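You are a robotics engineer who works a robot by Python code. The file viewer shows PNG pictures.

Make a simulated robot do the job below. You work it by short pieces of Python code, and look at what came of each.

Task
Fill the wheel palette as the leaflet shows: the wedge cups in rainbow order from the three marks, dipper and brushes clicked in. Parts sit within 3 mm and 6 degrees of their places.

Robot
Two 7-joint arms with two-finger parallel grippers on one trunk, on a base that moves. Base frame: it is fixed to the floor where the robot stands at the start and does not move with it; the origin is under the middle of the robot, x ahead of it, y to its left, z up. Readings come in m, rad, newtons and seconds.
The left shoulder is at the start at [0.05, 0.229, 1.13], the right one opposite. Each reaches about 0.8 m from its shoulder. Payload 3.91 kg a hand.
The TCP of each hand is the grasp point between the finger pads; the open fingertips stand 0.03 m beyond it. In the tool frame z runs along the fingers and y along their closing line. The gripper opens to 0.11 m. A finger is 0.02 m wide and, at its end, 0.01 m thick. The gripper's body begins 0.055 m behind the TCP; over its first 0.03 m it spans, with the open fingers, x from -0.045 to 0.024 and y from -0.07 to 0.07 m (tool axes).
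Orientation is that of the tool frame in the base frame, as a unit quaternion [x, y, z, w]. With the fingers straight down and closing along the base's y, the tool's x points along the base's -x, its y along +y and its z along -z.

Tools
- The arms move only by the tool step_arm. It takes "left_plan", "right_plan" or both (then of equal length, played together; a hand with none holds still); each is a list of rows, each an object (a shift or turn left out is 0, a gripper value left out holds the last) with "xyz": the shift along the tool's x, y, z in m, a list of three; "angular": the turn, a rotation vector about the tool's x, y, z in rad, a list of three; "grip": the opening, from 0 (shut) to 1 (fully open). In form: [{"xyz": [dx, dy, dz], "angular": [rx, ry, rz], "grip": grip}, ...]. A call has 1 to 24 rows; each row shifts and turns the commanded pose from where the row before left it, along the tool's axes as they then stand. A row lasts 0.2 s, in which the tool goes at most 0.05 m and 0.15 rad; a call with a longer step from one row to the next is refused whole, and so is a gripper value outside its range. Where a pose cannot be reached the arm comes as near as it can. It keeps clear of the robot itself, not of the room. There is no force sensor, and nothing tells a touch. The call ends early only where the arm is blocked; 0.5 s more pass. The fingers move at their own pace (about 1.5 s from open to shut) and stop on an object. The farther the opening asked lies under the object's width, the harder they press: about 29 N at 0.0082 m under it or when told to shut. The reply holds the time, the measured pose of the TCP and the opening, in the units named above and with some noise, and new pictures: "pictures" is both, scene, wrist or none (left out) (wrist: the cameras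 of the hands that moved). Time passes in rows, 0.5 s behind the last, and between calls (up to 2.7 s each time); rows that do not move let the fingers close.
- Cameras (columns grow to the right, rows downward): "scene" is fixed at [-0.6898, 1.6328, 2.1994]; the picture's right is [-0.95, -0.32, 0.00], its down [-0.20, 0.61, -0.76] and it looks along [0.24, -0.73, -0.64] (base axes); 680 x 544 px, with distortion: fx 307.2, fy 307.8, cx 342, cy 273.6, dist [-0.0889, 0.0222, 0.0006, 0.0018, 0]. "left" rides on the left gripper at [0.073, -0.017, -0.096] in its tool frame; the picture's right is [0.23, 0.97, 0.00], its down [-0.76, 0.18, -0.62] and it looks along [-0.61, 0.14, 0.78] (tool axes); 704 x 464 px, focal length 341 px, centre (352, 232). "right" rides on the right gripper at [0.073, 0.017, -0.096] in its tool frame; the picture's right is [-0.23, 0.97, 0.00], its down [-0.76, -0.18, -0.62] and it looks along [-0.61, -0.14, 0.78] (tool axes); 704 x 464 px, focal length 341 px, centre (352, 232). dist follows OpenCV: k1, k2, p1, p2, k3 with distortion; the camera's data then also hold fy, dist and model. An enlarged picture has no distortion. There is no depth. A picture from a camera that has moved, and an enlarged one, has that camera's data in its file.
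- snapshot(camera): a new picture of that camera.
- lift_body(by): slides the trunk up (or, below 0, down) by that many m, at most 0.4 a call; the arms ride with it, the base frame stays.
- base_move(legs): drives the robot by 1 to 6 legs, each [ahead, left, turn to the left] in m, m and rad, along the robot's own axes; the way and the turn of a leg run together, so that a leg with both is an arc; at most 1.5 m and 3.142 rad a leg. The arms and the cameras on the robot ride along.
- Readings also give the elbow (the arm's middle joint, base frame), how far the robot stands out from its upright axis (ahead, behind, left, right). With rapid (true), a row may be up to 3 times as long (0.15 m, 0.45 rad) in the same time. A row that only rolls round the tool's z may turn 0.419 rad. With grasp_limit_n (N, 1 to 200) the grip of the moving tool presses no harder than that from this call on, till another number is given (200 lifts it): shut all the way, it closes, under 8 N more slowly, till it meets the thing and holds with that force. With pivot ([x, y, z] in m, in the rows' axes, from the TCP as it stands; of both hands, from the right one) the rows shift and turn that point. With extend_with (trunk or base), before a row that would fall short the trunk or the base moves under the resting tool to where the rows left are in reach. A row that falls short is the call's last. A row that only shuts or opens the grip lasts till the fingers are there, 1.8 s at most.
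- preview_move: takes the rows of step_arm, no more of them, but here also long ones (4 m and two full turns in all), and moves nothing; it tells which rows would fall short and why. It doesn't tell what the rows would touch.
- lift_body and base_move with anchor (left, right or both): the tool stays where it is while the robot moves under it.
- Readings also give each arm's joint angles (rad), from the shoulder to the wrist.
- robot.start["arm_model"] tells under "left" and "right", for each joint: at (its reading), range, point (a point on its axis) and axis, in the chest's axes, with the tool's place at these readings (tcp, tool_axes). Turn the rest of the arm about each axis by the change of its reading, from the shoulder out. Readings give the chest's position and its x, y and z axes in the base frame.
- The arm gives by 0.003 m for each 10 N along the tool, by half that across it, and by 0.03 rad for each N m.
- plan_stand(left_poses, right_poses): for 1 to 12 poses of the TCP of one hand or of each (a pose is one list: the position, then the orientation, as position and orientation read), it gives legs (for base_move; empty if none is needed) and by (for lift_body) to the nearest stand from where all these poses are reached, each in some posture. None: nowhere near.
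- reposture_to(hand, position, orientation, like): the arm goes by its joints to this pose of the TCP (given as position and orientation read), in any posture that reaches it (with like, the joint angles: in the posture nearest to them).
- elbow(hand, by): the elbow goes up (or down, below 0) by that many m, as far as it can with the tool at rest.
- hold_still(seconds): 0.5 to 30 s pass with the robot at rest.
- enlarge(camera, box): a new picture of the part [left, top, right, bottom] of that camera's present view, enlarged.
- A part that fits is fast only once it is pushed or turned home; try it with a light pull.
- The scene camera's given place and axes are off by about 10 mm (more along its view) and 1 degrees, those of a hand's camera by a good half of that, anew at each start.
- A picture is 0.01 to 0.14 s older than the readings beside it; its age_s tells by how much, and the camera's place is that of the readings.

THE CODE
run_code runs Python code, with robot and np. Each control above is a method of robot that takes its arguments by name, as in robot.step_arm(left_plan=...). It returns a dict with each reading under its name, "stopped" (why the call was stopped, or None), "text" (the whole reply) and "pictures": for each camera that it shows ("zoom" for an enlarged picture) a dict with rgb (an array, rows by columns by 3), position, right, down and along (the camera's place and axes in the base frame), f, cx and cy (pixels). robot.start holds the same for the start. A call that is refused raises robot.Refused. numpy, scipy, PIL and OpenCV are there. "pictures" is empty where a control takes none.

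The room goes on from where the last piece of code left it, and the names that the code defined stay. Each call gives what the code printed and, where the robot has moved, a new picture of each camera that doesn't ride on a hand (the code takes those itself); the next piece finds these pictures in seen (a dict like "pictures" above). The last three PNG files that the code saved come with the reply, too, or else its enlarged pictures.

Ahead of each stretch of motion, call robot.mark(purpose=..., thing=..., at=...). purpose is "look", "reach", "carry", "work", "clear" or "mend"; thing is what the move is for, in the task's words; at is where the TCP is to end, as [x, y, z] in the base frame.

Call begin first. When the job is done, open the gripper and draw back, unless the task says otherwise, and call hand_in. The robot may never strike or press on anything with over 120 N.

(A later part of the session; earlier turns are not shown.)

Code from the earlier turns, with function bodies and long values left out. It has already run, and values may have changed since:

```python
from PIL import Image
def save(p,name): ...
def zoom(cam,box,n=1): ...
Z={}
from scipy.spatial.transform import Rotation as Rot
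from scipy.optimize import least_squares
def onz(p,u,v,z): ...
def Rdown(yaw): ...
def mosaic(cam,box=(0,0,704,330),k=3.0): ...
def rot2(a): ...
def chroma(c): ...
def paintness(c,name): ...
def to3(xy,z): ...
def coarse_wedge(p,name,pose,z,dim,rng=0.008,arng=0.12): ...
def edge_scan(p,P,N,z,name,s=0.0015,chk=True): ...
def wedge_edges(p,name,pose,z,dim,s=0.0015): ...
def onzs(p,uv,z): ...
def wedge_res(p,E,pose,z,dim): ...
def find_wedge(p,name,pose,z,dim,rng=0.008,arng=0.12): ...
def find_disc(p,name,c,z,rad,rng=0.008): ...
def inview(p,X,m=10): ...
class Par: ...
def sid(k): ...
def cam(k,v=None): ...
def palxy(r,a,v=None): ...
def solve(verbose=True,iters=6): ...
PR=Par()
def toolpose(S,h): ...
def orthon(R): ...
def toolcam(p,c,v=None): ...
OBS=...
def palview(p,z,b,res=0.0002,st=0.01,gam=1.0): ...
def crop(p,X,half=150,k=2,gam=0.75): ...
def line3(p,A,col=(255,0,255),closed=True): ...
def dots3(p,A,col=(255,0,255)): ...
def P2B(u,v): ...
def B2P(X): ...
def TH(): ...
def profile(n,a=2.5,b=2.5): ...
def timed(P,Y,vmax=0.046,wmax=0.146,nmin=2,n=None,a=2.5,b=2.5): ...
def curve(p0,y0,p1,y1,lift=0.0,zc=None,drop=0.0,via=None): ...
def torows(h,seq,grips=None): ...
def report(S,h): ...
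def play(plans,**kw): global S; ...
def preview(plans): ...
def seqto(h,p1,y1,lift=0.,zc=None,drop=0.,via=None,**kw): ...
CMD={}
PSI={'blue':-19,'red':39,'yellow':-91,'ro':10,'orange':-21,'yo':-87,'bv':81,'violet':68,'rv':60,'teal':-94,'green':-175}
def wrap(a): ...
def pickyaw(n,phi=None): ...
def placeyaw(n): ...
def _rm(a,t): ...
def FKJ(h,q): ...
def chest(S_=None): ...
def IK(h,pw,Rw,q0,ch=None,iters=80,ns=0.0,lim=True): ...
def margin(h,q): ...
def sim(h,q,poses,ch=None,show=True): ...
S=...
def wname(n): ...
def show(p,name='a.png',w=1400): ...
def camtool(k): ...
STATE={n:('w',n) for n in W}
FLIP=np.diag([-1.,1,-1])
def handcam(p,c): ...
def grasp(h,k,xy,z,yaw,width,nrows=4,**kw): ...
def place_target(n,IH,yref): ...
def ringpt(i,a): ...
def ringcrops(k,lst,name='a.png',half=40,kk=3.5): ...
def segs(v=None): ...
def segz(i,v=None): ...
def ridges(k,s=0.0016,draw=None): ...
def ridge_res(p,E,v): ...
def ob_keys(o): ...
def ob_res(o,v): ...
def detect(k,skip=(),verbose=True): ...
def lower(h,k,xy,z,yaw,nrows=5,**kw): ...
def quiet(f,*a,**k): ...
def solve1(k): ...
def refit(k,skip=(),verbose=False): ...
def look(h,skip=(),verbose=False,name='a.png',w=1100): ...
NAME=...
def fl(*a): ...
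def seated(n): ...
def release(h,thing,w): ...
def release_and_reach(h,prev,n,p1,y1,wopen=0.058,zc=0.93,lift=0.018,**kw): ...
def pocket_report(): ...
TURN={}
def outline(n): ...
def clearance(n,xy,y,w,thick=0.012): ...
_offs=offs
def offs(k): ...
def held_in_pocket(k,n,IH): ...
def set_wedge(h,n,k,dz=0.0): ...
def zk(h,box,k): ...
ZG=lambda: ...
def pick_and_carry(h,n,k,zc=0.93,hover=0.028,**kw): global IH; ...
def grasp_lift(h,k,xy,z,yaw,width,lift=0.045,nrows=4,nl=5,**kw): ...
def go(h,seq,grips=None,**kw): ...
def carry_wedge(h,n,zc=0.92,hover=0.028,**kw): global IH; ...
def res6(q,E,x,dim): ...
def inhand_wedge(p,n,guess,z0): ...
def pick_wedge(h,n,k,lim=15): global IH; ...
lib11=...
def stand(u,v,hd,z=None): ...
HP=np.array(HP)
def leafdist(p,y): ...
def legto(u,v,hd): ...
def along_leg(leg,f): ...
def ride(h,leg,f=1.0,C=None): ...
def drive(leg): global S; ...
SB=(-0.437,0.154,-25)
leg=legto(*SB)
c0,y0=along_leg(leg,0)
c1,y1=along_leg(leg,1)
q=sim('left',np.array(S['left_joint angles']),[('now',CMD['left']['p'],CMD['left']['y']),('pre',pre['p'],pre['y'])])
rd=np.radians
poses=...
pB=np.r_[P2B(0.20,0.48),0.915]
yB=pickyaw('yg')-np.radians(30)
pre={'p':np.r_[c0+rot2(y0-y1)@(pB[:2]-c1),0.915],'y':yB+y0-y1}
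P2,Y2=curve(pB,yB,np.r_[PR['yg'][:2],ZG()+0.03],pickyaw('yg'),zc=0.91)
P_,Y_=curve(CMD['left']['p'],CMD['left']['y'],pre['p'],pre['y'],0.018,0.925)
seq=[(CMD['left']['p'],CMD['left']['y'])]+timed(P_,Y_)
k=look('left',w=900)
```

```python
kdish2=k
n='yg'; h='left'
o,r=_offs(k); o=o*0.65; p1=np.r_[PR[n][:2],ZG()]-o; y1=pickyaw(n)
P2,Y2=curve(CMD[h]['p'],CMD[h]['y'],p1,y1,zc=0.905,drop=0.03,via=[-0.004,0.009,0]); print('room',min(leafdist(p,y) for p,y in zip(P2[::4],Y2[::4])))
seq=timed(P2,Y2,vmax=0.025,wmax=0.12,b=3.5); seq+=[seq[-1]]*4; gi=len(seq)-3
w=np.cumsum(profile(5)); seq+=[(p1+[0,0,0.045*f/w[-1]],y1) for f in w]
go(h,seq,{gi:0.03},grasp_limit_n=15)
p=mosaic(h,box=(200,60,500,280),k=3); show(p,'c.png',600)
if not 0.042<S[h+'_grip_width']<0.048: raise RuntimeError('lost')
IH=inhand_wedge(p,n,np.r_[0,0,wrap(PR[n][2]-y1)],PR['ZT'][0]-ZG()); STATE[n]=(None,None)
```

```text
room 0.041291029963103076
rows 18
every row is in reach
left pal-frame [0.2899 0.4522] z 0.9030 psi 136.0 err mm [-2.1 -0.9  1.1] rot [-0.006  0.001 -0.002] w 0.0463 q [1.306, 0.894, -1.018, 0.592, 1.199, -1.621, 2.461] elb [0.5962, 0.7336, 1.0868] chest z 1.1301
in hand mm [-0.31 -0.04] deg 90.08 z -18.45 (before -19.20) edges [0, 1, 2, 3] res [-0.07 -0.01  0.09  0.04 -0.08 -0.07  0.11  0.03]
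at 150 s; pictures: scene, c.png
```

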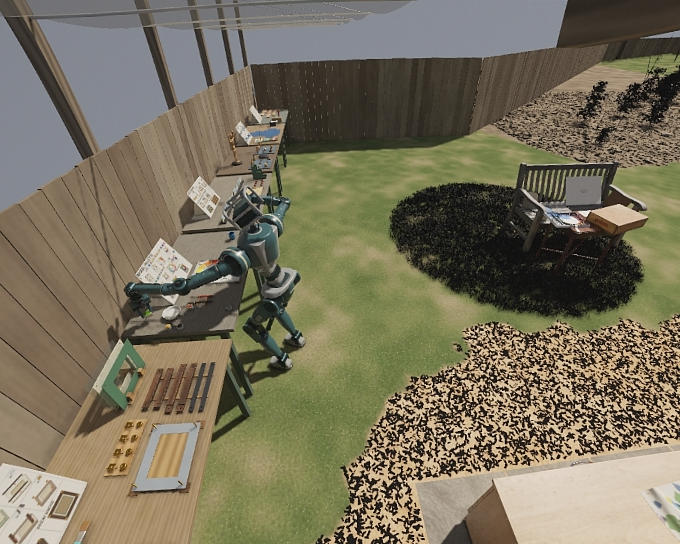

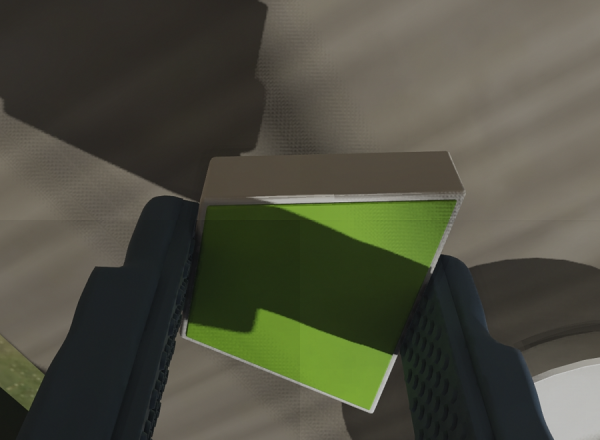

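```python
xy,y=place_target(n,IH,CMD[h]['y']+TURN[n]); zp=PR['ZW'][0]-IH[3]; print(np.degrees(y-TH()))
robot.mark(purpose='carry',thing=NAME[n],at=fl(xy,zp))
pm=np.r_[P2B(0.13,0.44),0.925]; ym=CMD[h]['y']-np.radians(36)
Pa,Ya=curve(CMD[h]['p'],CMD[h]['y'],pm,ym,zc=0.925,via=[-0.004,0.009,0]); f=(Ya-Ya[0])/(Ya[-1]-Ya[0]); Ya=Ya[0]+(Ya[-1]-Ya[0])*f**1.6
Pb,Yb=curve(pm,ym,np.r_[xy,zp+0.028]+[0.001,0.0007,0],y,zc=0.925,via=np.r_[rot2(TH())@[-0.02,0],0])
print('room',min(leafdist(p,y_) for p,y_ in zip(Pa[::4],Ya[::4])),min(leafdist(p,y_) for p,y_ in zip(Pb[::4],Yb[::4])))
sa=timed(Pa,Ya,vmax=0.04,wmax=0.13); sb=timed(Pb,Yb); print(len(sa),len(sb)); assert len(sb)<=24
go(h,sa)
if not 0.042<S[h+'_grip_width']<0.048: raise RuntimeError('lost')
go(h,sb)
if not 0.042<S[h+'_grip_width']<0.048: raise RuntimeError('lost')
k=look(h,w=900); IH=inhand_wedge(Z[k],n,IH[:3],IH[3]); pocket_report()
```

```text
-60.07627267496162
room 0.03399991873310461 0.04605473723171488
8 22
rows 8
every row is in reach
left pal-frame [0.1283 0.4383] z 0.9260 psi 100.0 err mm [-0.9 -2.2  1. ] rot [-0.    -0.     0.001] w 0.0463 q [1.025, 1.503, -1.03, 1.705, 1.534, -1.573, 2.386] elb [0.4312, 0.8168, 1.1151] chest z 1.1284
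rows 22
every row is in reach
left pal-frame [0.0798 0.0453] z 0.8899 psi -60.1 err mm [-0.2 -0.2  0.6] rot [-0.004 -0.001  0.002] w 0.0463 q [1.264, 0.48, -1.274, 1.482, 1.286, -1.689, 0.344] elb [0.6641, 0.6225, 1.0497] chest z 1.1305
l_41 red(4) -0.8 0.2 -0.3d; yellow(4) 0.2 -0.3 -0.5d; ro(8) -0.7 0.1 -0.2d; orange(8) -0.5 -0.2 -0.3d; green(8) 0.1 -0.1 -0.3d; yo(8) -0.2 -0.3 -0.4d
ridges 13
rms 0.98 bad [('l_38', 'ridge', 2.6)]
noise [-0.0004 -0.0005  0.      0.0009 -0.0029  0.0055] tool-cmd mm [-1.   0.3  1.3] rot [-0.0044  0.0007  0.0075]
in hand mm [-0.33 -0.04] deg 90.10 z -18.47 (before -18.45) edges [0, 1, 2, 3] res [-0.07 -0.02  0.09  0.04 -0.1  -0.06  0.1   0.03]
   blue [-0.55 -0.44] 0.05 deg;   red [ 0.09 -0.62] -0.03 deg;   yellow [ 0.28 -0.47] 0.16 deg;   ro [ 0.21 -0.6 ] -0.04 deg;   orange [-0.44 -0.42] -0.01 deg;   bv [-0.02 -0.1 ] -0.03 deg;   violet [ 0.36 -0.1 ] 0.06 deg;   green [-0.33  0.34] 0.10 deg;   teal [ 0.2  -0.39] -0.10 deg;   yo [-0.05 -0.52] -0.10 deg; ZW-ZT 4.18
at 157 s; pictures: scene, a.png
```

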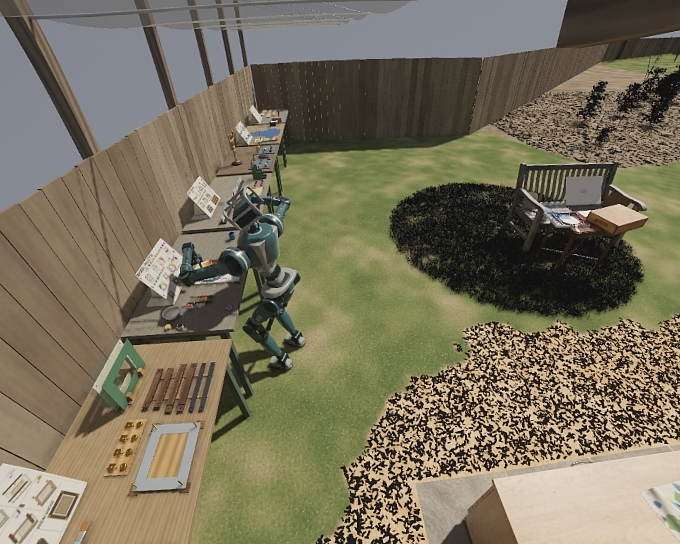

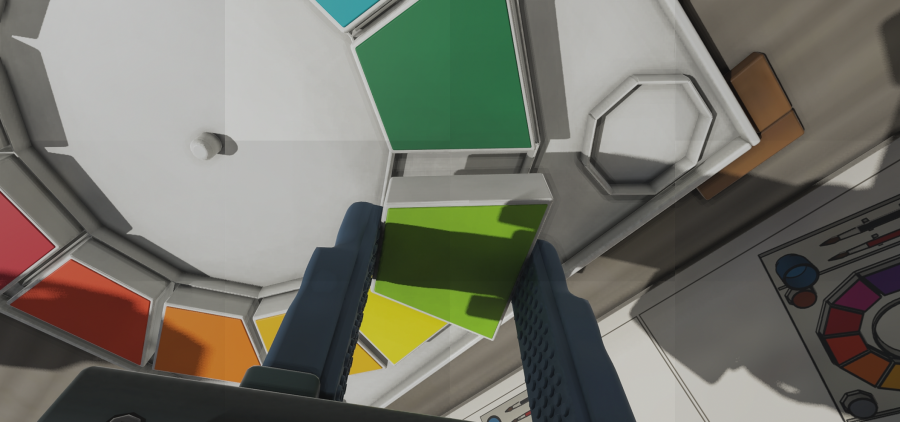

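```python
kcp4=zk('left',[115,85,205,145],k)
k0=k
k=set_wedge('left','yg',k,dz=0.0)
ims=[]
for kk in [k0,k,'l_38','l_2']:
    q=crop(cam(kk),np.r_[P2B(.139,.139),0.831],70,2.5)
    for z,col in [(0.829,(255,0,0)),(0.831,(255,255,0)),(0.833,(0,255,0)),(0.835,(0,255,255))]: dots3(q,[np.r_[P2B(.1405,.1405),z]],col)
    ims.append(q['rgb'])
ims2=[]
for kk,n in [('l_40','ochre'),('l_26','sienna'),('l_26','grey'),('l_29','black')]:
    q=crop(cam(kk),np.r_[PR[n],0.83],175,1.0); a=np.linspace(0,2*np.pi,24)
    dots3(q,to3(PR[n]+0.0175*np.c_[np.cos(a),np.sin(a)],PR['ZP'][0]-0.0004),(0,255,0)); dots3(q,to3(PR[n]+0.0175*np.c_[np.cos(a),np.sin(a)],PR['ZP'][0]-0.0195),(255,0,0)); ims2.append(q['rgb'])
Image.fromarray(np.vstack([np.hstack(ims),np.hstack(ims2)])).save('a.png')
```

```text
offset [-0.5  0.2  0.9] [-0.0022  0.0003  0.0038] shift [ -0.5  -0.9 -28.9]
left pal-frame [0.0803 0.0433] z 0.8628 psi -60.3 err mm [ 1.6 -0.9  2.4] rot [-0.001  0.003  0.011] w 0.0463 q [1.218, 0.469, -1.293, 1.454, 1.25, -1.642, 0.332] elb [0.66, 0.6227, 1.0364] chest z 1.1304
l_42 yellow(6) 0.1 1.1 -0.2d; ro(4) -0.1 1.4 0.2d; green(8) 0.3 1.3 -0.2d; yo(4) -0.1 1.2 -0.1d
ridges 11
rms 0.98 bad [('l_38', 'ridge', 2.5)]
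noise [-0.0015 -0.      0.0002  0.0014 -0.0028  0.003 ] tool-cmd mm [-0.3 -0.1  2.1] rot [-0.0016  0.0024  0.0101]
in hand mm [-0.27 -0.02] deg 90.14 z -18.55 (before -18.47) edges [0, 1, 2, 3] res [-0.08 -0.02  0.11  0.05 -0.1  -0.11  0.11  0.05]
cup - pocket (radial, tangential) mm [-0.16 -0.38] z-ZT 5.32 deg 0.40
at 159 s; pictures: scene, b.png, a.png
```

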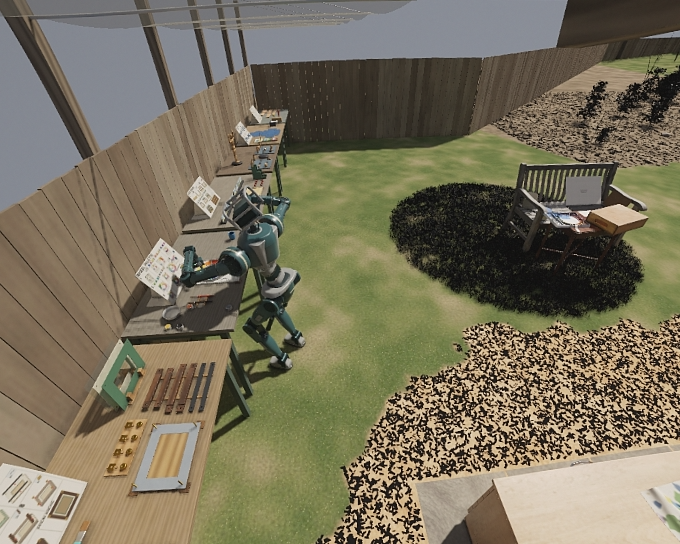

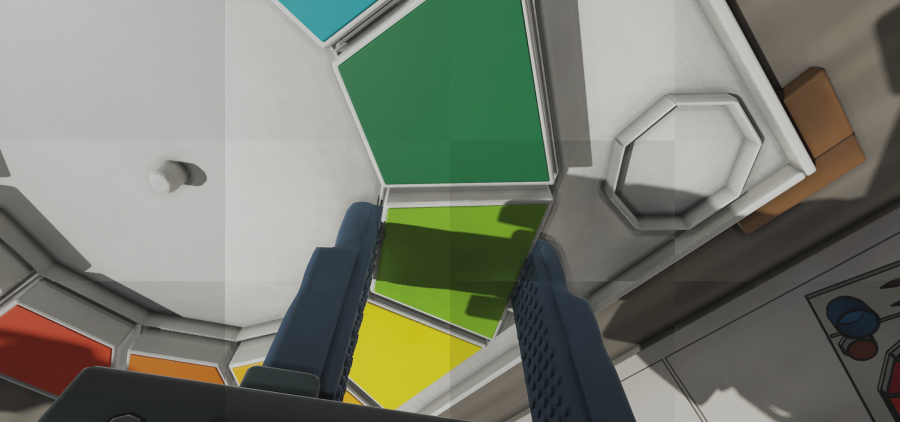

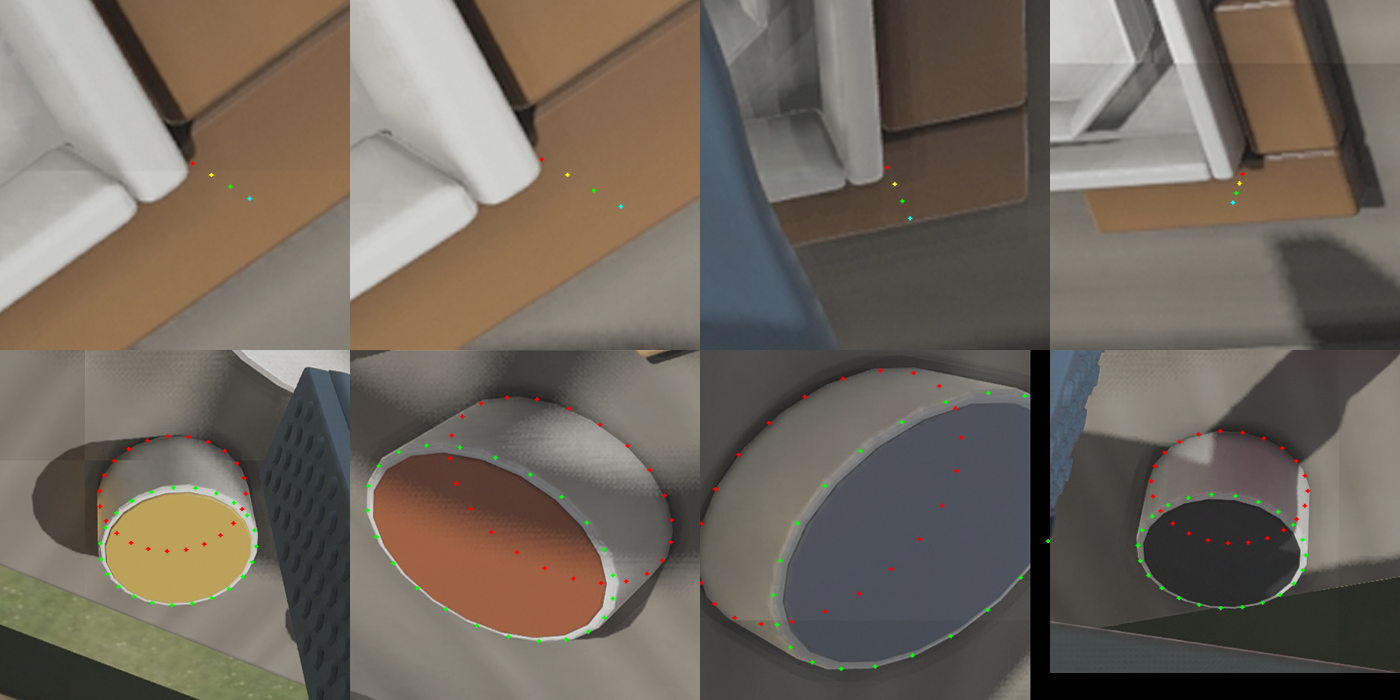

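```python
lib12=r'''
CORN={'black':(1,1),'grey':(1,-1),'sienna':(-1,-1),'ochre':(-1,1)}
def corner(n): return P2B(*(np.array(CORN[n])*PR['oct'][:2]))
def inhand_pan(p,n,guess,z0):
    q=handcam(p,p['cam'][0]); f=find_disc(q,n,guess,z0,PR['rp'][0],rng=0.005); c,R,E,cnt=f
    r=least_squares(lambda x:np.r_[(np.linalg.norm(onzs(q,E,x[2])-x[:2],axis=1)-PR['rp'][0])/1.5e-4,(x[2]-z0)/0.002],np.r_[c,z0],x_scale=1e-3,loss='soft_l1')
    print('in hand mm',(r.x*1e3).round(2),'before z %.2f'%(z0*1e3),'pts',cnt,'res',np.abs(r.fun[:-1]*0.15).max().round(2)); return r.x
def pick_pan(h,n,k,y):
    global IH
    grasp_lift(h,k,PR[n][:2],ZG(),y,0.022,grasp_limit_n=15)
    p=mosaic(h,box=(200,60,500,280),k=3); show(p,'c.png',600)
    if not 0.031<S[h+'_grip_width']<0.037: raise RuntimeError('lost')
    IH=inhand_pan(p,n,np.zeros(2),PR['ZP'][0]-ZG()); STATE[n]=(None,None)
def carry_pan(h,n,y,zc=0.92,**kw):
    global IH
    xy=corner(n)-rot2(y)@IH[:2]; zp=PR['ZW'][0]-IH[2]
    robot.mark(purpose='carry',thing=NAME[n],at=fl(xy,zp))
    P_,Y_=curve(CMD[h]['p'],CMD[h]['y'],np.r_[xy,zp+0.028]+[0.0008,0.0004,0],y,zc=zc,**kw); room=min(leafdist(p,y_) for p,y_ in zip(P_[::4],Y_[::4])); print('room',room); assert room>0.015
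    go(h,timed(P_,Y_))
    if not 0.031<S[h+'_grip_width']<0.037: raise RuntimeError('lost')
    k=look(h,w=900); IH=inhand_pan(Z[k],n,IH[:2],IH[2]); return k
def set_pan(h,n,k):
    y=CMD[h]['y']; lower(h,k,corner(n)-rot2(y)@IH[:2],PR['ZW'][0]-IH[2]-0.0003,y)
    k=look(h,name='b.png',w=900); I=inhand_pan(Z[k],n,IH[:2],IH[2]); t,R=camtool(k); X=t+R.as_matrix()@FLIP@I; e=rot2(TH()).T@(X[:2]-corner(n))*1e3; dz=(X[2]-PR['ZP'][0])*1e3
    print('pan - pocket mm',e.round(2),'z-ZP %.2f'%dz)
    if np.abs(e).max()>2 or dz>6: raise RuntimeError('not seated?')
    return k
def seated_pan(n):
    key=n+'@p'; PR.add(key,corner(n),.002); STATE[n]=('P',key)
'''
exec(lib12)
PR.v['ZQ'][0]=PR['ZW'][0]; PR.pri['ZQ']=(PR['ZW'].copy(),np.array([0.002]))
n='black'; yp=TH()+np.radians(-60)
release_and_reach('left','yg',n,np.r_[PR[n][:2],ZG()+0.03]+[.0008,.0004,0],yp,wopen=0.056,zc=0.93); seated('yg')
k=look('left',w=900)
Image.fromarray(np.hstack([palview(cam(kk),0.831,(-0.1,0.13,0.25,0.42),res=0.00025,gam=0.7) for kk in ['l_1','l_2']])).save('b.png')
```

```text
rows 15
every row is in reach
left pal-frame [0.0712 0.5264] z 0.8891 psi -60.0 err mm [-0.3 -4.3  1.3] rot [-0.004  0.001  0.001] w 0.056 q [0.97, 1.808, -1.25, 1.791, 1.649, -1.283, -0.607] elb [0.3533, 0.8172, 1.1637] chest z 1.1267
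l_43 black(71) -0.6 -0.0
ridges 0
rms 0.98 bad [('l_38', 'ridge', 2.5)]
noise [ 0.0002  0.0003  0.0005  0.     -0.0001  0.0001] tool-cmd mm [-2.4 -2.7  1.7] rot [-0.0014 -0.0006 -0.0007]
at 162 s; pictures: scene, a.png, b.png
```

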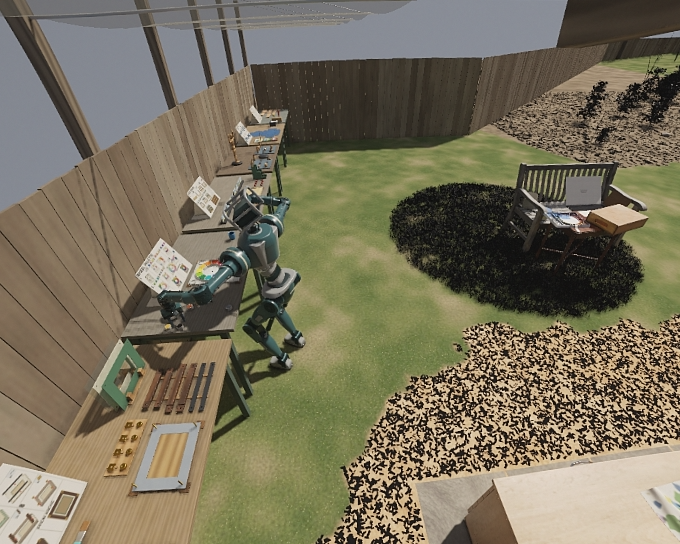

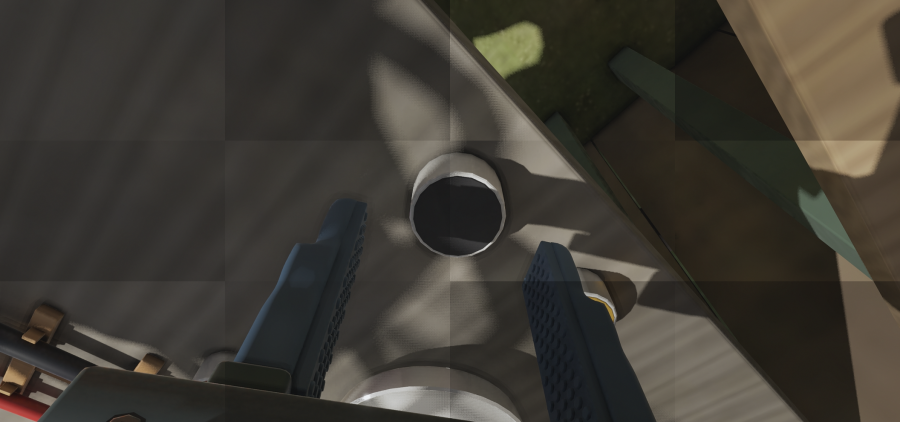

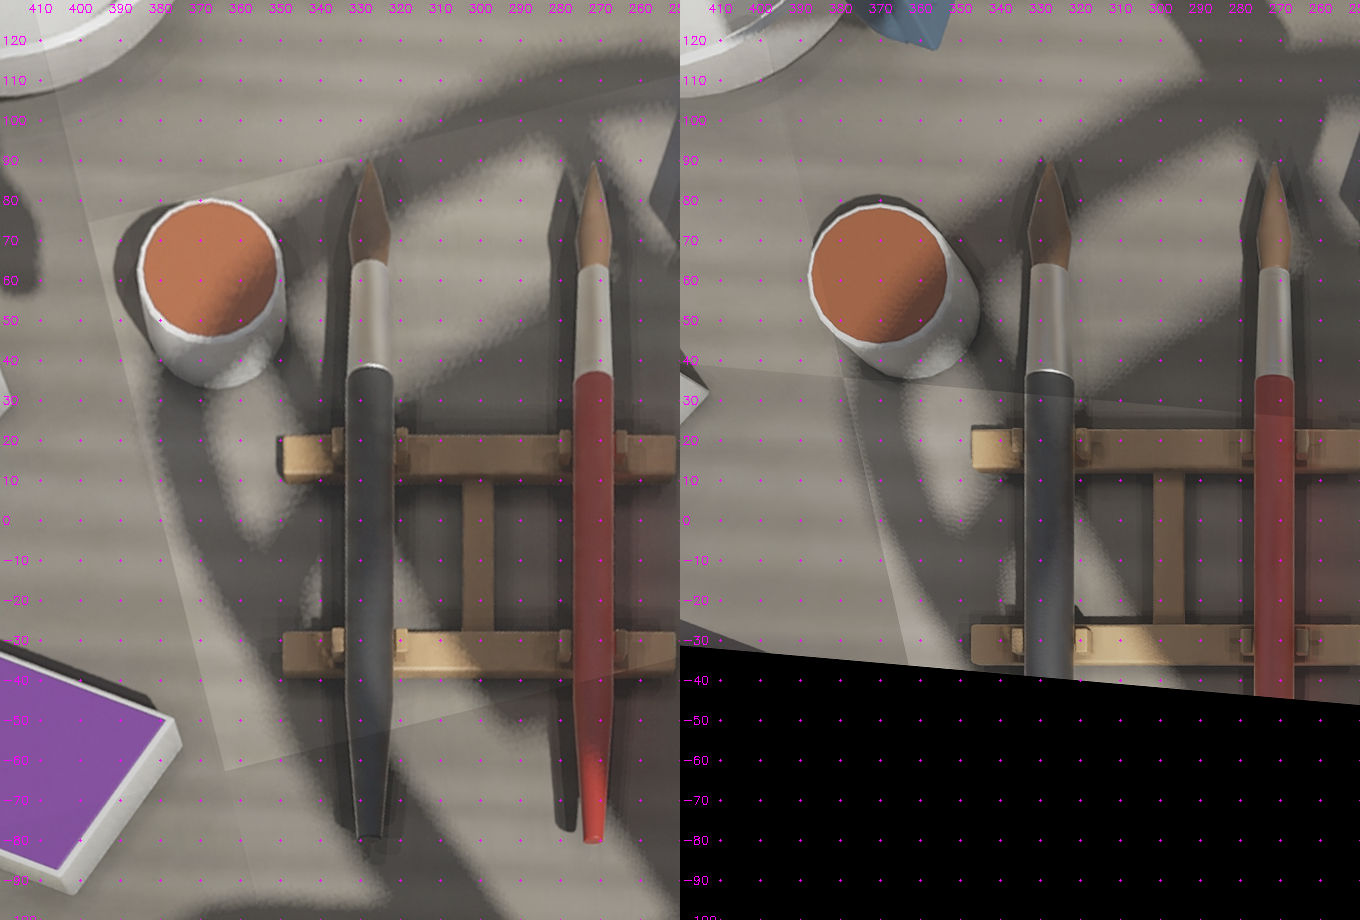

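```python
def offs(k):
    o,r=_offs(k); return o*0.6+np.array([-0.00015,0.0001,0.0006]),r*0.5
pick_pan('left','black',k,yp)
k=carry_pan('left','black',yp,zc=0.925,via=np.r_[rot2(TH())@[-0.01,0],0]); pocket_report()
```

```text
left pal-frame [0.071  0.5296] z 0.9025 psi -60.0 err mm [-2.5 -2.6  1.3] rot [-0.001  0.003  0.   ] w 0.0349 q [0.967, 1.82, -1.208, 1.791, 1.663, -1.323, -0.614] elb [0.355, 0.8164, 1.1673] chest z 1.1267
in hand mm [ -0.04  -0.06 -18.92] before z -19.22 pts 65 res 0.29
room 0.022177556678327135
rows 12
every row is in reach
left pal-frame [0.1137 0.1117] z 0.8914 psi -60.0 err mm [0.9 0.2 1.7] rot [-0.004 -0.005  0.003] w 0.0349 q [1.232, 0.66, -1.223, 1.536, 1.297, -1.682, 0.215] elb [0.6327, 0.6761, 1.0542] chest z 1.1291
l_44 yellow(8) -1.1 1.6 -0.2d; orange(4) -1.2 2.2 -0.1d; yg(8) -0.4 1.2 0.1d; green(6) -0.8 1.5 -0.1d; teal(4) -0.7 1.5 -0.1d; yo(4) -1.2 1.8 -0.0d
ridges 8
rms 0.97 bad [('l_38', 'ridge', 2.5)]
noise [-0.0005  0.001  -0.      0.     -0.0003  0.002 ] tool-cmd mm [-0.5  1.6  1.8] rot [-0.0053 -0.0053  0.0027]
in hand mm [  0.12  -0.03 -19.07] before z -18.92 pts 56 res 0.15
   blue [-0.54 -0.43] 0.05 deg;   red [ 0.1  -0.62] -0.03 deg;   yellow [ 0.29 -0.47] 0.17 deg;   ro [ 0.22 -0.59] -0.03 deg;   orange [-0.44 -0.41] -0.00 deg;   bv [-0.01 -0.08] -0.03 deg;   violet [ 0.38 -0.09] 0.06 deg;   yg [ 0.15 -0.6 ] 0.02 deg;   green [-0.35  0.33] 0.10 deg;   teal [ 0.18 -0.36] -0.09 deg;   yo [-0.05 -0.49] -0.08 deg; ZW-ZT 4.17
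at 169 s; pictures: scene, c.png, a.png
```

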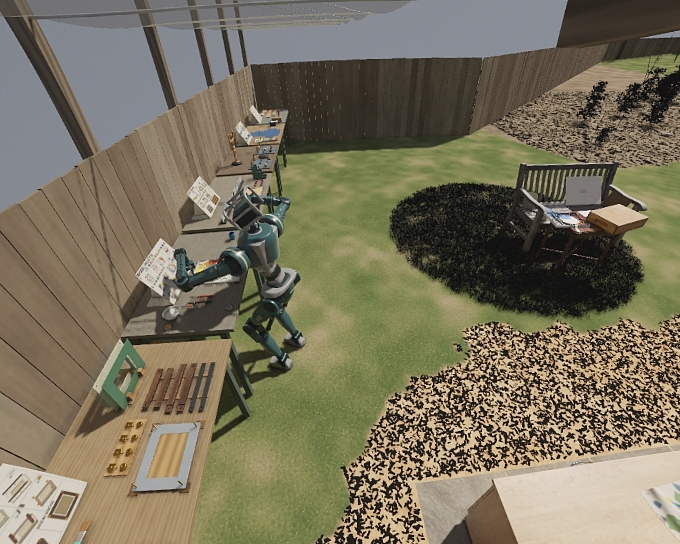

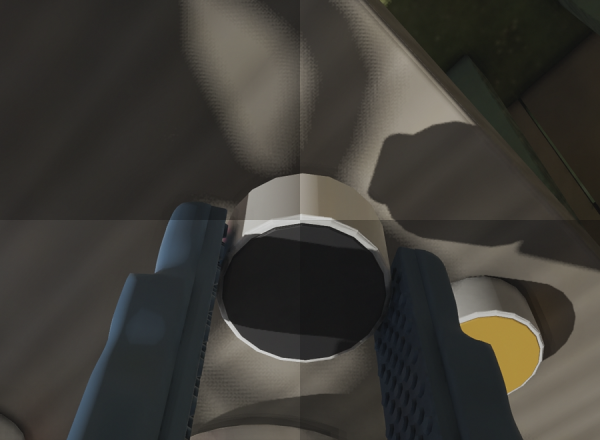

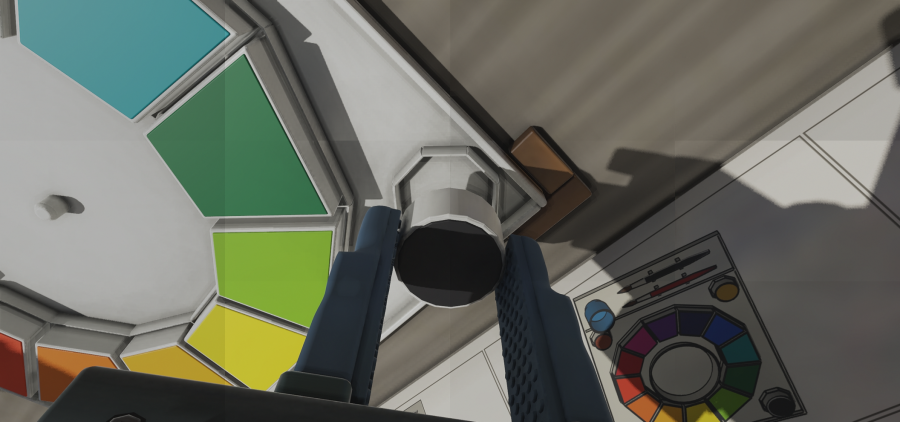

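```python
print('finger room',clearance('black',corner('black'),yp,0.043))
k=set_pan('left','black',k)
def release_and_reach(h,n,p1,y1,w0=0.043,w1=0.05,zc=0.93,lift=0.018,via=None):
    robot.mark(purpose='reach',thing=NAME.get(n,n),at=fl(p1[:2],p1[2]-0.03))
    P_,Y_=curve(CMD[h]['p'],CMD[h]['y'],p1,y1,lift,zc,via=via); room=min(leafdist(p,y_) for p,y_ in zip(P_[::4],Y_[::4])); print('room',room); assert room>0.015
    seq=[(CMD[h]['p'],CMD[h]['y'])]+timed(P_,Y_); go(h,seq,{0:w0,4:w1} if w1!=w0 else {0:w0})
n='ochre'
release_and_reach('left',n,np.r_[PR[n][:2],ZG()+0.03]+[.0012,.001,0],yp,zc=0.93,via=np.r_[rot2(TH())@[-0.02,0],0]); seated_pan('black')
k=look('left',w=900)
```

```text
finger room (0.0063, 'yg')
offset [-0.4  1.   1.7] [-0.0027 -0.0027  0.0013] shift [ -0.5  -1.4 -29.9]
left pal-frame [0.113  0.1105] z 0.8617 psi -60.1 err mm [1.2 0.2 1.9] rot [ 0.    -0.006  0.004] w 0.035 q [1.199, 0.649, -1.269, 1.511, 1.271, -1.618, 0.211] elb [0.6333, 0.6728, 1.0422] chest z 1.1311
l_45 yellow(4) -0.5 0.6 -0.2d; yg(8) -0.4 0.3 0.1d; green(6) -0.2 0.3 -0.1d; teal(4) -0.1 0.4 -0.1d
ridges 4
rms 0.98 bad []
noise [ 0.0001  0.0001 -0.0002  0.0012  0.0002  0.0018] tool-cmd mm [-0.2  0.3  2.2] rot [-0.003  -0.0074  0.0049]
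in hand mm [  0.15   0.03 -19.12] before z -19.07 pts 57 res 0.12
pan - pocket mm [ 0.09 -0.91] z-ZP 4.37
room 0.014967007130826741
Traceback (most recent call last):
  File "code77", line 9, in <module>
    release_and_reach('left',n,np.r_[PR[n][:2],ZG()+0.03]+[.0012,.001,0],yp,zc=0.93,via=np.r_[rot2(TH())@[-0.02,0],0]); seated_pan('black')
    ~~~~~~~~~~~~~~~~~^^^^^^^^^^^^^^^^^^^^^^^^^^^^^^^^^^^^^^^^^^^^^^^^^^^^^^^^^^^^^^^^^^^^^^^^^^^^^^^^^^^^^^^^^^^^^^^^^
  File "code77", line 6, in release_and_reach
    P_,Y_=curve(CMD[h]['p'],CMD[h]['y'],p1,y1,lift,zc,via=via); room=min(leafdist(p,y_) for p,y_ in zip(P_[::4],Y_[::4])); print('room',room); assert room>0.015
                                                                                                                                                      ^^^^^^^^^^
AssertionError
at 171 s; pictures: scene, b.png
```

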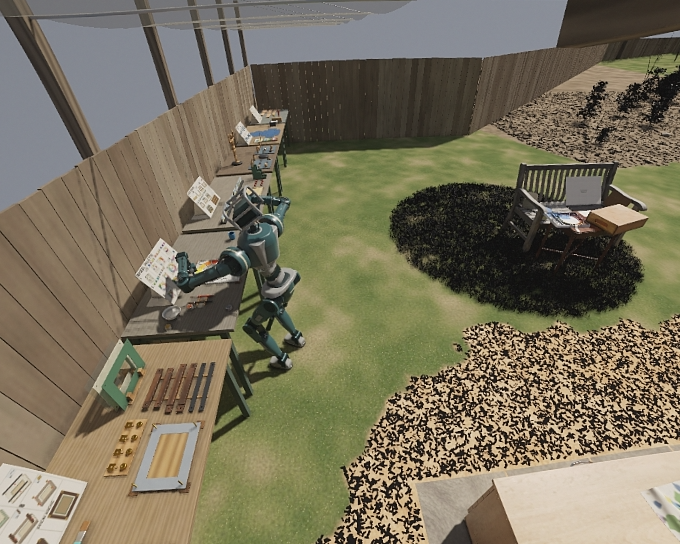

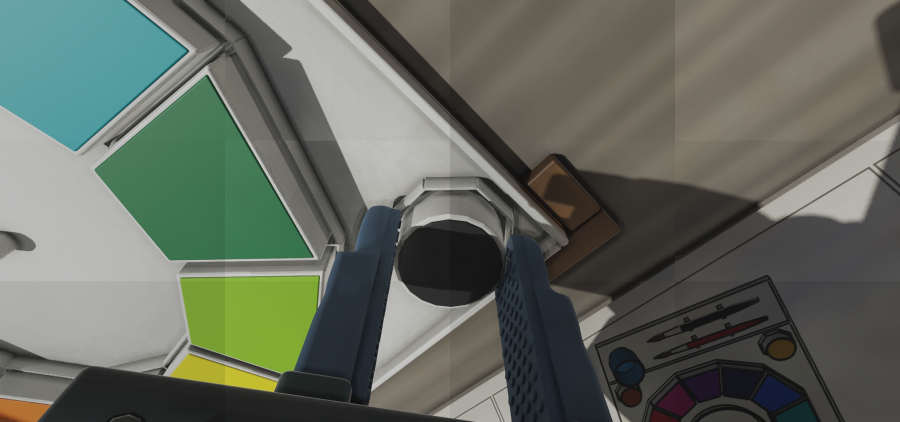

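```python
HP=np.array([(x,y,z,0.0) for x in(-.012,.012) for y,z in[(-.04,.03),(.04,.03),(-.05,0),(.05,0),(-.05,-.05),(.05,-.05)]]+[tuple(r) for r in HP[12:]])
n='ochre'
release_and_reach('left',n,np.r_[PR[n][:2],ZG()+0.03]+[.0012,.001,0],yp,zc=0.93,via=np.r_[rot2(TH())@[-0.02,0],0]); seated_pan('black')
k=look('left',w=900)
```

```text
room 0.025115392602799495
rows 13
every row is in reach
left pal-frame [0.1463 0.5292] z 0.8877 psi -60.0 err mm [-2.6 -0.9 -0.1] rot [-0.006 -0.     0.003] w 0.0497 q [0.96, 1.56, -1.119, 1.456, 1.588, -1.414, -0.707] elb [0.4222, 0.8175, 1.1249] chest z 1.131
l_46 sienna(66) 0.1 0.1; ochre(67) -0.1 0.1
ridges 0
rms 0.97 bad []
noise [-0.0001  0.0002 -0.0001 -0.0004 -0.0001 -0.001 ] tool-cmd mm [-2.7 -0.8  0.5] rot [-0.006   0.0016  0.0006]
at 174 s; pictures: scene, a.png
```

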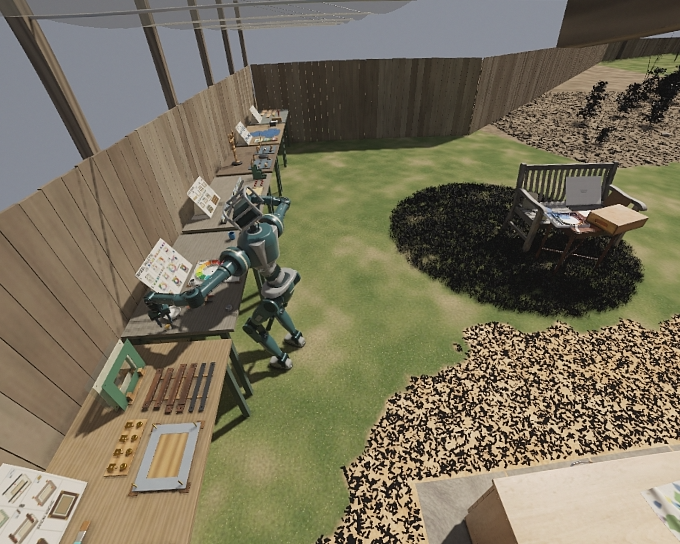

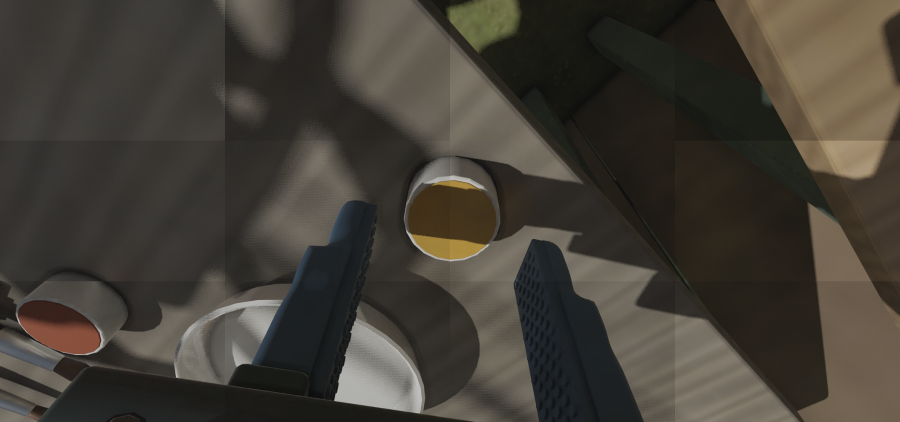

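```python
y2=TH()+np.radians(-75); print('finger room',clearance('ochre',corner('ochre'),y2,0.043))
pick_pan('left','ochre',k,yp)
k=carry_pan('left','ochre',y2,zc=0.925); pocket_report()
```

```text
finger room (0.0213, 'blue')
left pal-frame [0.1462 0.5273] z 0.9032 psi -60.0 err mm [-2.6 -2.1  1.3] rot [-0.002  0.001  0.002] w 0.0347 q [0.967, 1.567, -1.082, 1.468, 1.583, -1.456, -0.7] elb [0.4168, 0.8185, 1.1262] chest z 1.131
in hand mm [ -0.62  -0.01 -18.83] before z -19.22 pts 52 res 0.15
room 0.1130836231825529
rows 13
every row is in reach
left pal-frame [-0.1113  0.1079] z 0.8893 psi -75.0 err mm [ 0.9 -3.3 -0.3] rot [ 0.002 -0.005  0.006] w 0.0219 q [1.145, 0.616, -1.33, 2.251, 1.286, -1.775, 0.707] elb [0.6325, 0.6632, 1.0226] chest z 1.1289
Traceback (most recent call last):
  File "code79", line 4, in <module>
    k=carry_pan('left','ochre',y2,zc=0.925); pocket_report()
RuntimeError: lost
at 181 s; pictures: scene, c.png
```

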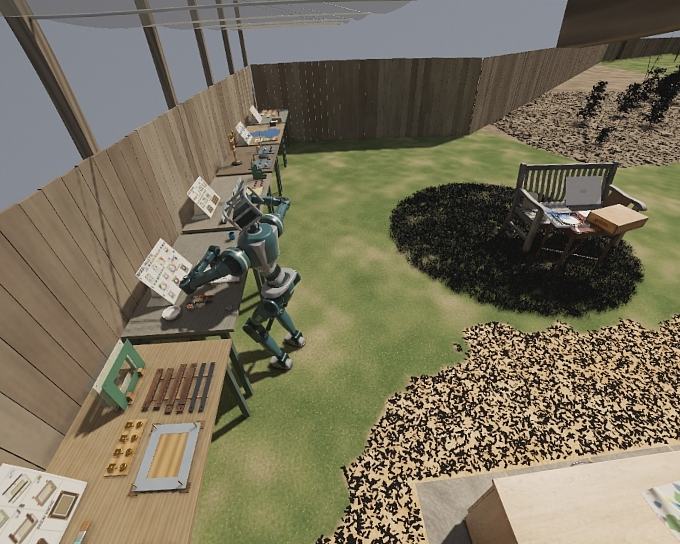

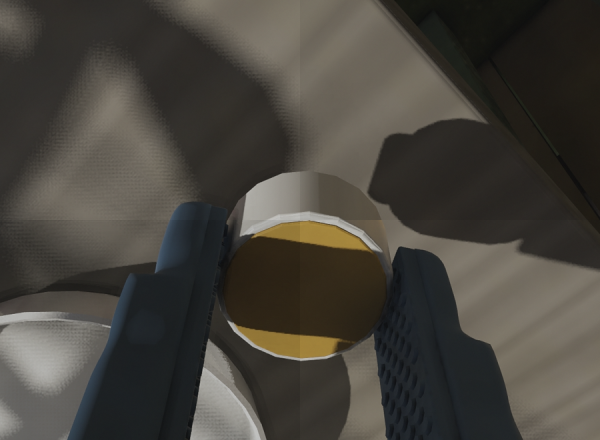

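```python
Z['s_o']=zoom('scene',[140,265,250,345],3); save(Z['s_o'],'b.png')
k=look('left',w=1100)
```

```text
l_47 blue(4) -0.8 -0.1 -0.2d; bv(6) -0.9 -0.3 0.1d; violet(4) -1.0 -0.2 -0.1d; green(8) -0.5 -0.2 -0.2d; teal(8) -0.6 -0.2 -0.1d; black(58) 0.4 -0.9
ridges 15
rms 0.97 bad [('l_38', 'ridge', 2.5)]
noise [ 0.0008  0.0006  0.0004 -0.001   0.001   0.0018] tool-cmd mm [ 0.8 -3.5 -0.2] rot [ 0.0009 -0.0038  0.0051]
at 181 s; pictures: b.png, a.png
```

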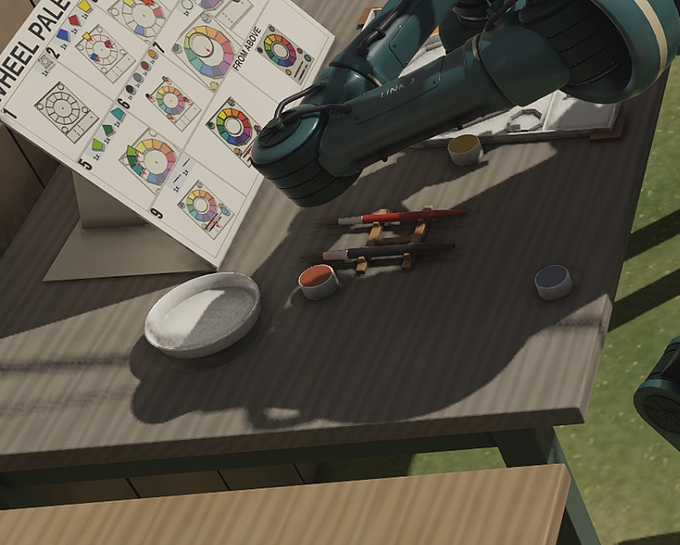

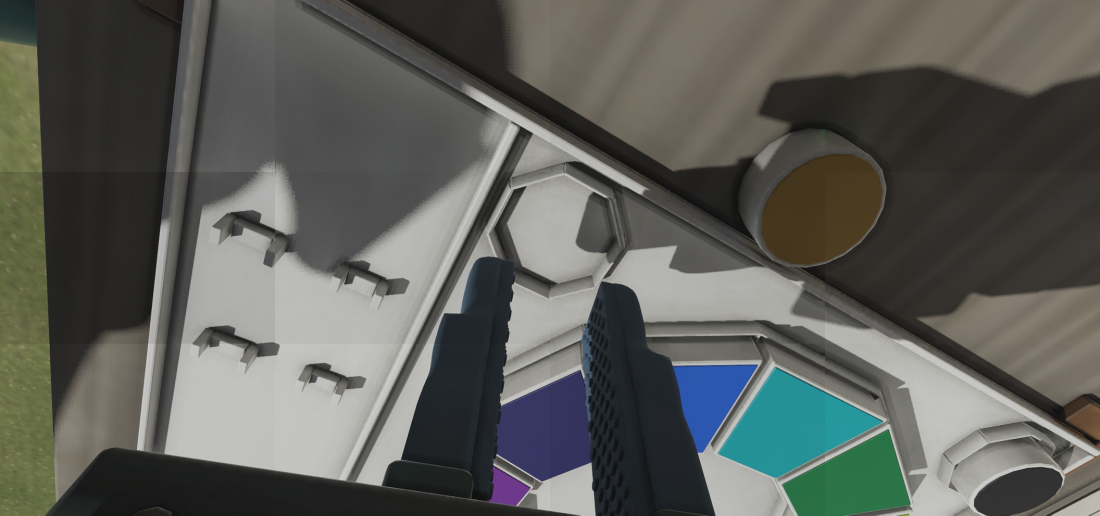

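```python
n='ochre'; kclip3=k; kclip3z=zk('left',[115,120,275,270],k)
g=onz(cam(k),825*1.92,209*1.92,PR['ZP'][0]); f=find_disc(cam(k),n,g,PR['ZP'][0],PR['rp'][0]); print(B2P(f[0]),f[1],f[3])
OBS[:]=[(o[0],o[1],'ochre@old',o[3]) if o[2]=='ochre' else o for o in OBS]; PR.add('ochre@old',PR['ochre'].copy()); PR.v['ochre']=f[0].copy(); STATE[n]=('p',n); OBS.append((k,'p',n,f[2]))
L=B2P(f[0])+np.array([[a,b] for a in(-.01,.01) for b in(-.036,.036)])@rot2(y2-TH()).T; print('finger corners',L)
robot.mark(purpose='mend',thing=NAME[n],at=fl(f[0],ZG()))
seq=seqto('left',np.r_[f[0],ZG()+0.03]+[0,0.0015,0],y2,vmax=0.03)
go('left',seq,{0:0.05})
k=look('left',w=900)
```

```text
[-0.0521  0.1595] 0.01644935991833616 72
finger corners [[-0.0894  0.1599]
 [-0.0199  0.1785]
 [-0.0842  0.1405]
 [-0.0147  0.1592]]
rows 5
every row is in reach
left pal-frame [-0.0508  0.158 ] z 0.8878 psi -75.0 err mm [ 1.8 -2.4  0.2] rot [-0.003 -0.001  0.002] w 0.0502 q [1.129, 0.864, -1.272, 2.229, 1.318, -1.703, 0.445] elb [0.5887, 0.7266, 1.0428] chest z 1.1289
l_48 blue(8) 0.7 -0.5 -0.1d; teal(8) 0.9 -0.3 -0.1d; ochre(70) 0.5 -0.2
ridges 14
rms 0.96 bad [('l_38', 'ridge', 2.5)]
noise [-0.0001 -0.0004  0.0005 -0.0002  0.0005 -0.0005] tool-cmd mm [-0.4 -1.8  0.2] rot [-0.001  -0.0006  0.0023]
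at 182 s; pictures: scene, a.png
```

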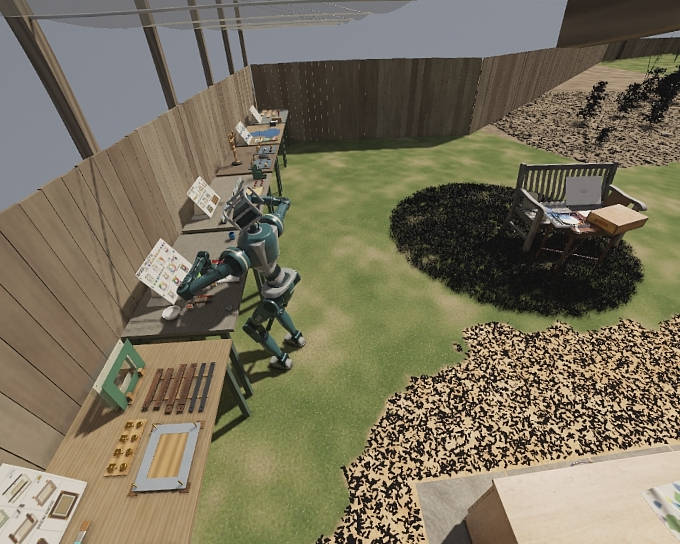

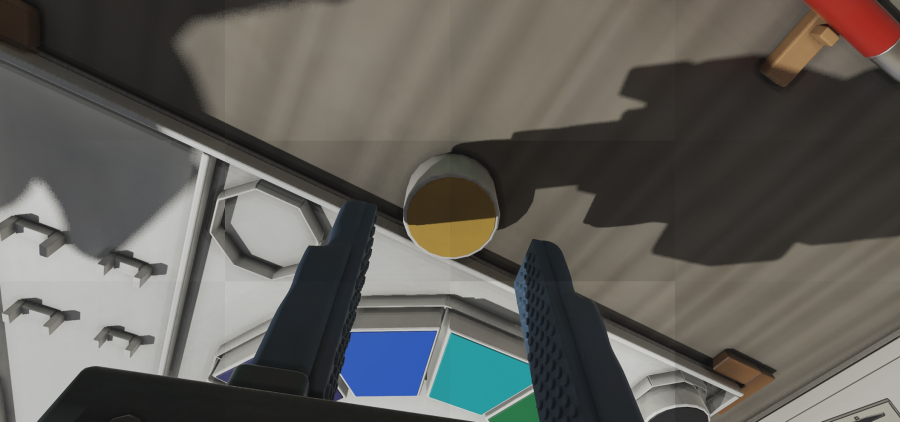

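```python
def pick_pan(h,n,k,y,lift=0.045,lim=22):
    global IH
    grasp_lift(h,k,PR[n][:2],ZG(),y,0.022,lift=lift,nrows=5,grasp_limit_n=lim)
    p=mosaic(h,box=(200,60,500,280),k=3); show(p,'c.png',600)
    if not 0.031<S[h+'_grip_width']<0.037: raise RuntimeError('lost')
    IH=inhand_pan(p,n,np.zeros(2),PR['ZP'][0]-ZG()); STATE[n]=(None,None)
y2=TH()+np.radians(-89)
pick_pan('left','ochre',k,y2,lift=0.033)
k=carry_pan('left','ochre',y2,zc=0.892)
```

```text
left pal-frame [-0.0514  0.1586] z 0.8914 psi -89.1 err mm [ 0.6 -1.5  1.5] rot [-0.002  0.001  0.004] w 0.0348 q [1.147, 0.864, -1.278, 2.227, 1.333, -1.705, 0.204] elb [0.5918, 0.7236, 1.0447] chest z 1.1289
in hand mm [ -0.78  -0.05 -20.86] before z -19.22 pts 62 res 0.09
room 0.19007855252301767
rows 4
every row is in reach
left pal-frame [-0.1122  0.1085] z 0.8926 psi -89.0 err mm [-0.1 -2.9  1.2] rot [-0.002  0.001  0.002] w 0.0348 q [1.159, 0.625, -1.339, 2.258, 1.3, -1.765, 0.464] elb [0.6358, 0.6659, 1.0335] chest z 1.1313
l_49 blue(6) -0.6 -1.4 -0.2d; bv(6) -0.8 -1.7 0.0d; violet(6) -0.9 -1.7 -0.1d; yg(6) -0.4 -1.4 -0.1d; green(8) -0.3 -1.4 -0.1d; teal(8) -0.4 -1.3 -0.1d
ridges 10
rms 0.96 bad [('l_45', 'ridge', 2.5)]
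noise [ 0.0014 -0.0006  0.0005  0.0005 -0.001   0.0007] tool-cmd mm [-0.1 -1.1  1.9] rot [-0.0014 -0.0004  0.0049]
in hand mm [ -0.75  -0.05 -20.93] before z -20.86 pts 62 res 0.07
at 188 s; pictures: scene, c.png, a.png
```

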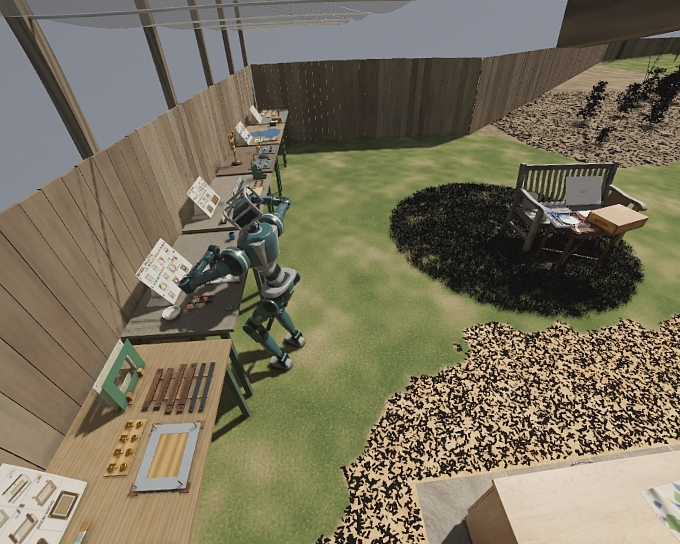

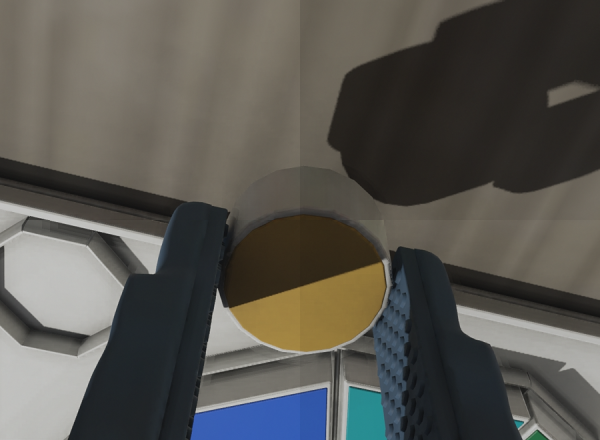

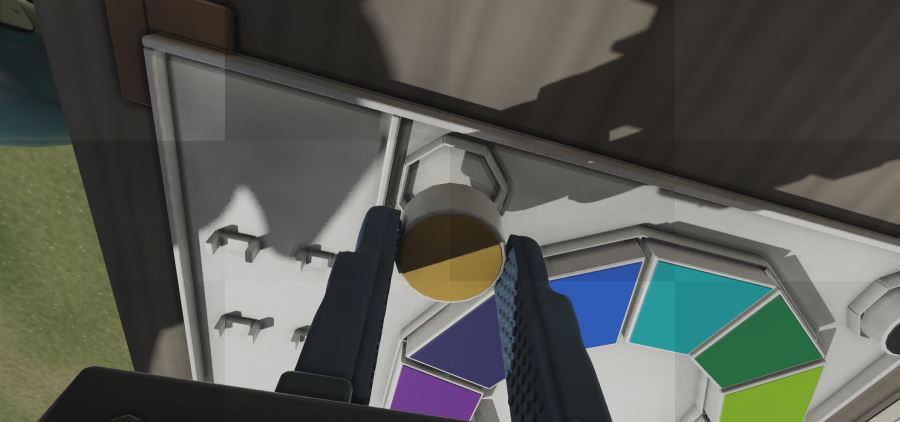

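```python
k=set_pan('left','ochre',k)
n='sienna'; y3=TH()+np.radians(-98)
release_and_reach('left',n,np.r_[PR[n][:2],ZG()+0.03]+[.001,.0015,0],y3,w0=0.045,w1=0.045,zc=0.92); seated_pan('ochre')
k=look('left',w=1100)
```

```text
offset [-0.2 -0.6  1.7] [-0.0007 -0.0002  0.0024] shift [ -0.6   0.2 -30. ]
left pal-frame [-0.1098  0.1101] z 0.8642 psi -89.1 err mm [ 2.  -0.7  2.8] rot [0.001 0.002 0.008] w 0.0348 q [1.103, 0.634, -1.389, 2.232, 1.213, -1.716, 0.435] elb [0.6253, 0.6684, 1.0178] chest z 1.1314
l_50 blue(6) -1.3 1.2 -0.1d; green(4) -1.5 1.1 -0.1d; teal(8) -1.3 1.2 -0.0d
ridges 3
rms 0.96 bad [('l_38', 'ridge', 2.5)]
noise [ 0.0001  0.0012  0.0014  0.0005 -0.0016 -0.0004] tool-cmd mm [ 0.8 -0.9  1.7] rot [0.0011 0.0017 0.0077]
in hand mm [ -0.78  -0.03 -20.87] before z -20.93 pts 69 res 0.2
pan - pocket mm [ 0.87 -0.69] z-ZP 3.90
room 0.08990326804249575
rows 11
every row is in reach
left pal-frame [0.059  0.3662] z 0.8880 psi -98.0 err mm [ 0.7 -1.6  0.4] rot [-0.004  0.001  0.003] w 0.0448 q [1.019, 1.503, -1.178, 2.026, 1.471, -1.442, -0.738] elb [0.436, 0.8152, 1.1199] chest z 1.1313
l_51 sienna(72) -1.0 -0.1
ridges 0
rms 0.96 bad [('l_38', 'ridge', 2.5)]
noise [ 0.0007  0.0003 -0.0002  0.0002 -0.0009 -0.0003] tool-cmd mm [-0.5 -0.3  0.8] rot [-0.0035 -0.0013  0.0033]
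at 192 s; pictures: scene, b.png, a.png
```

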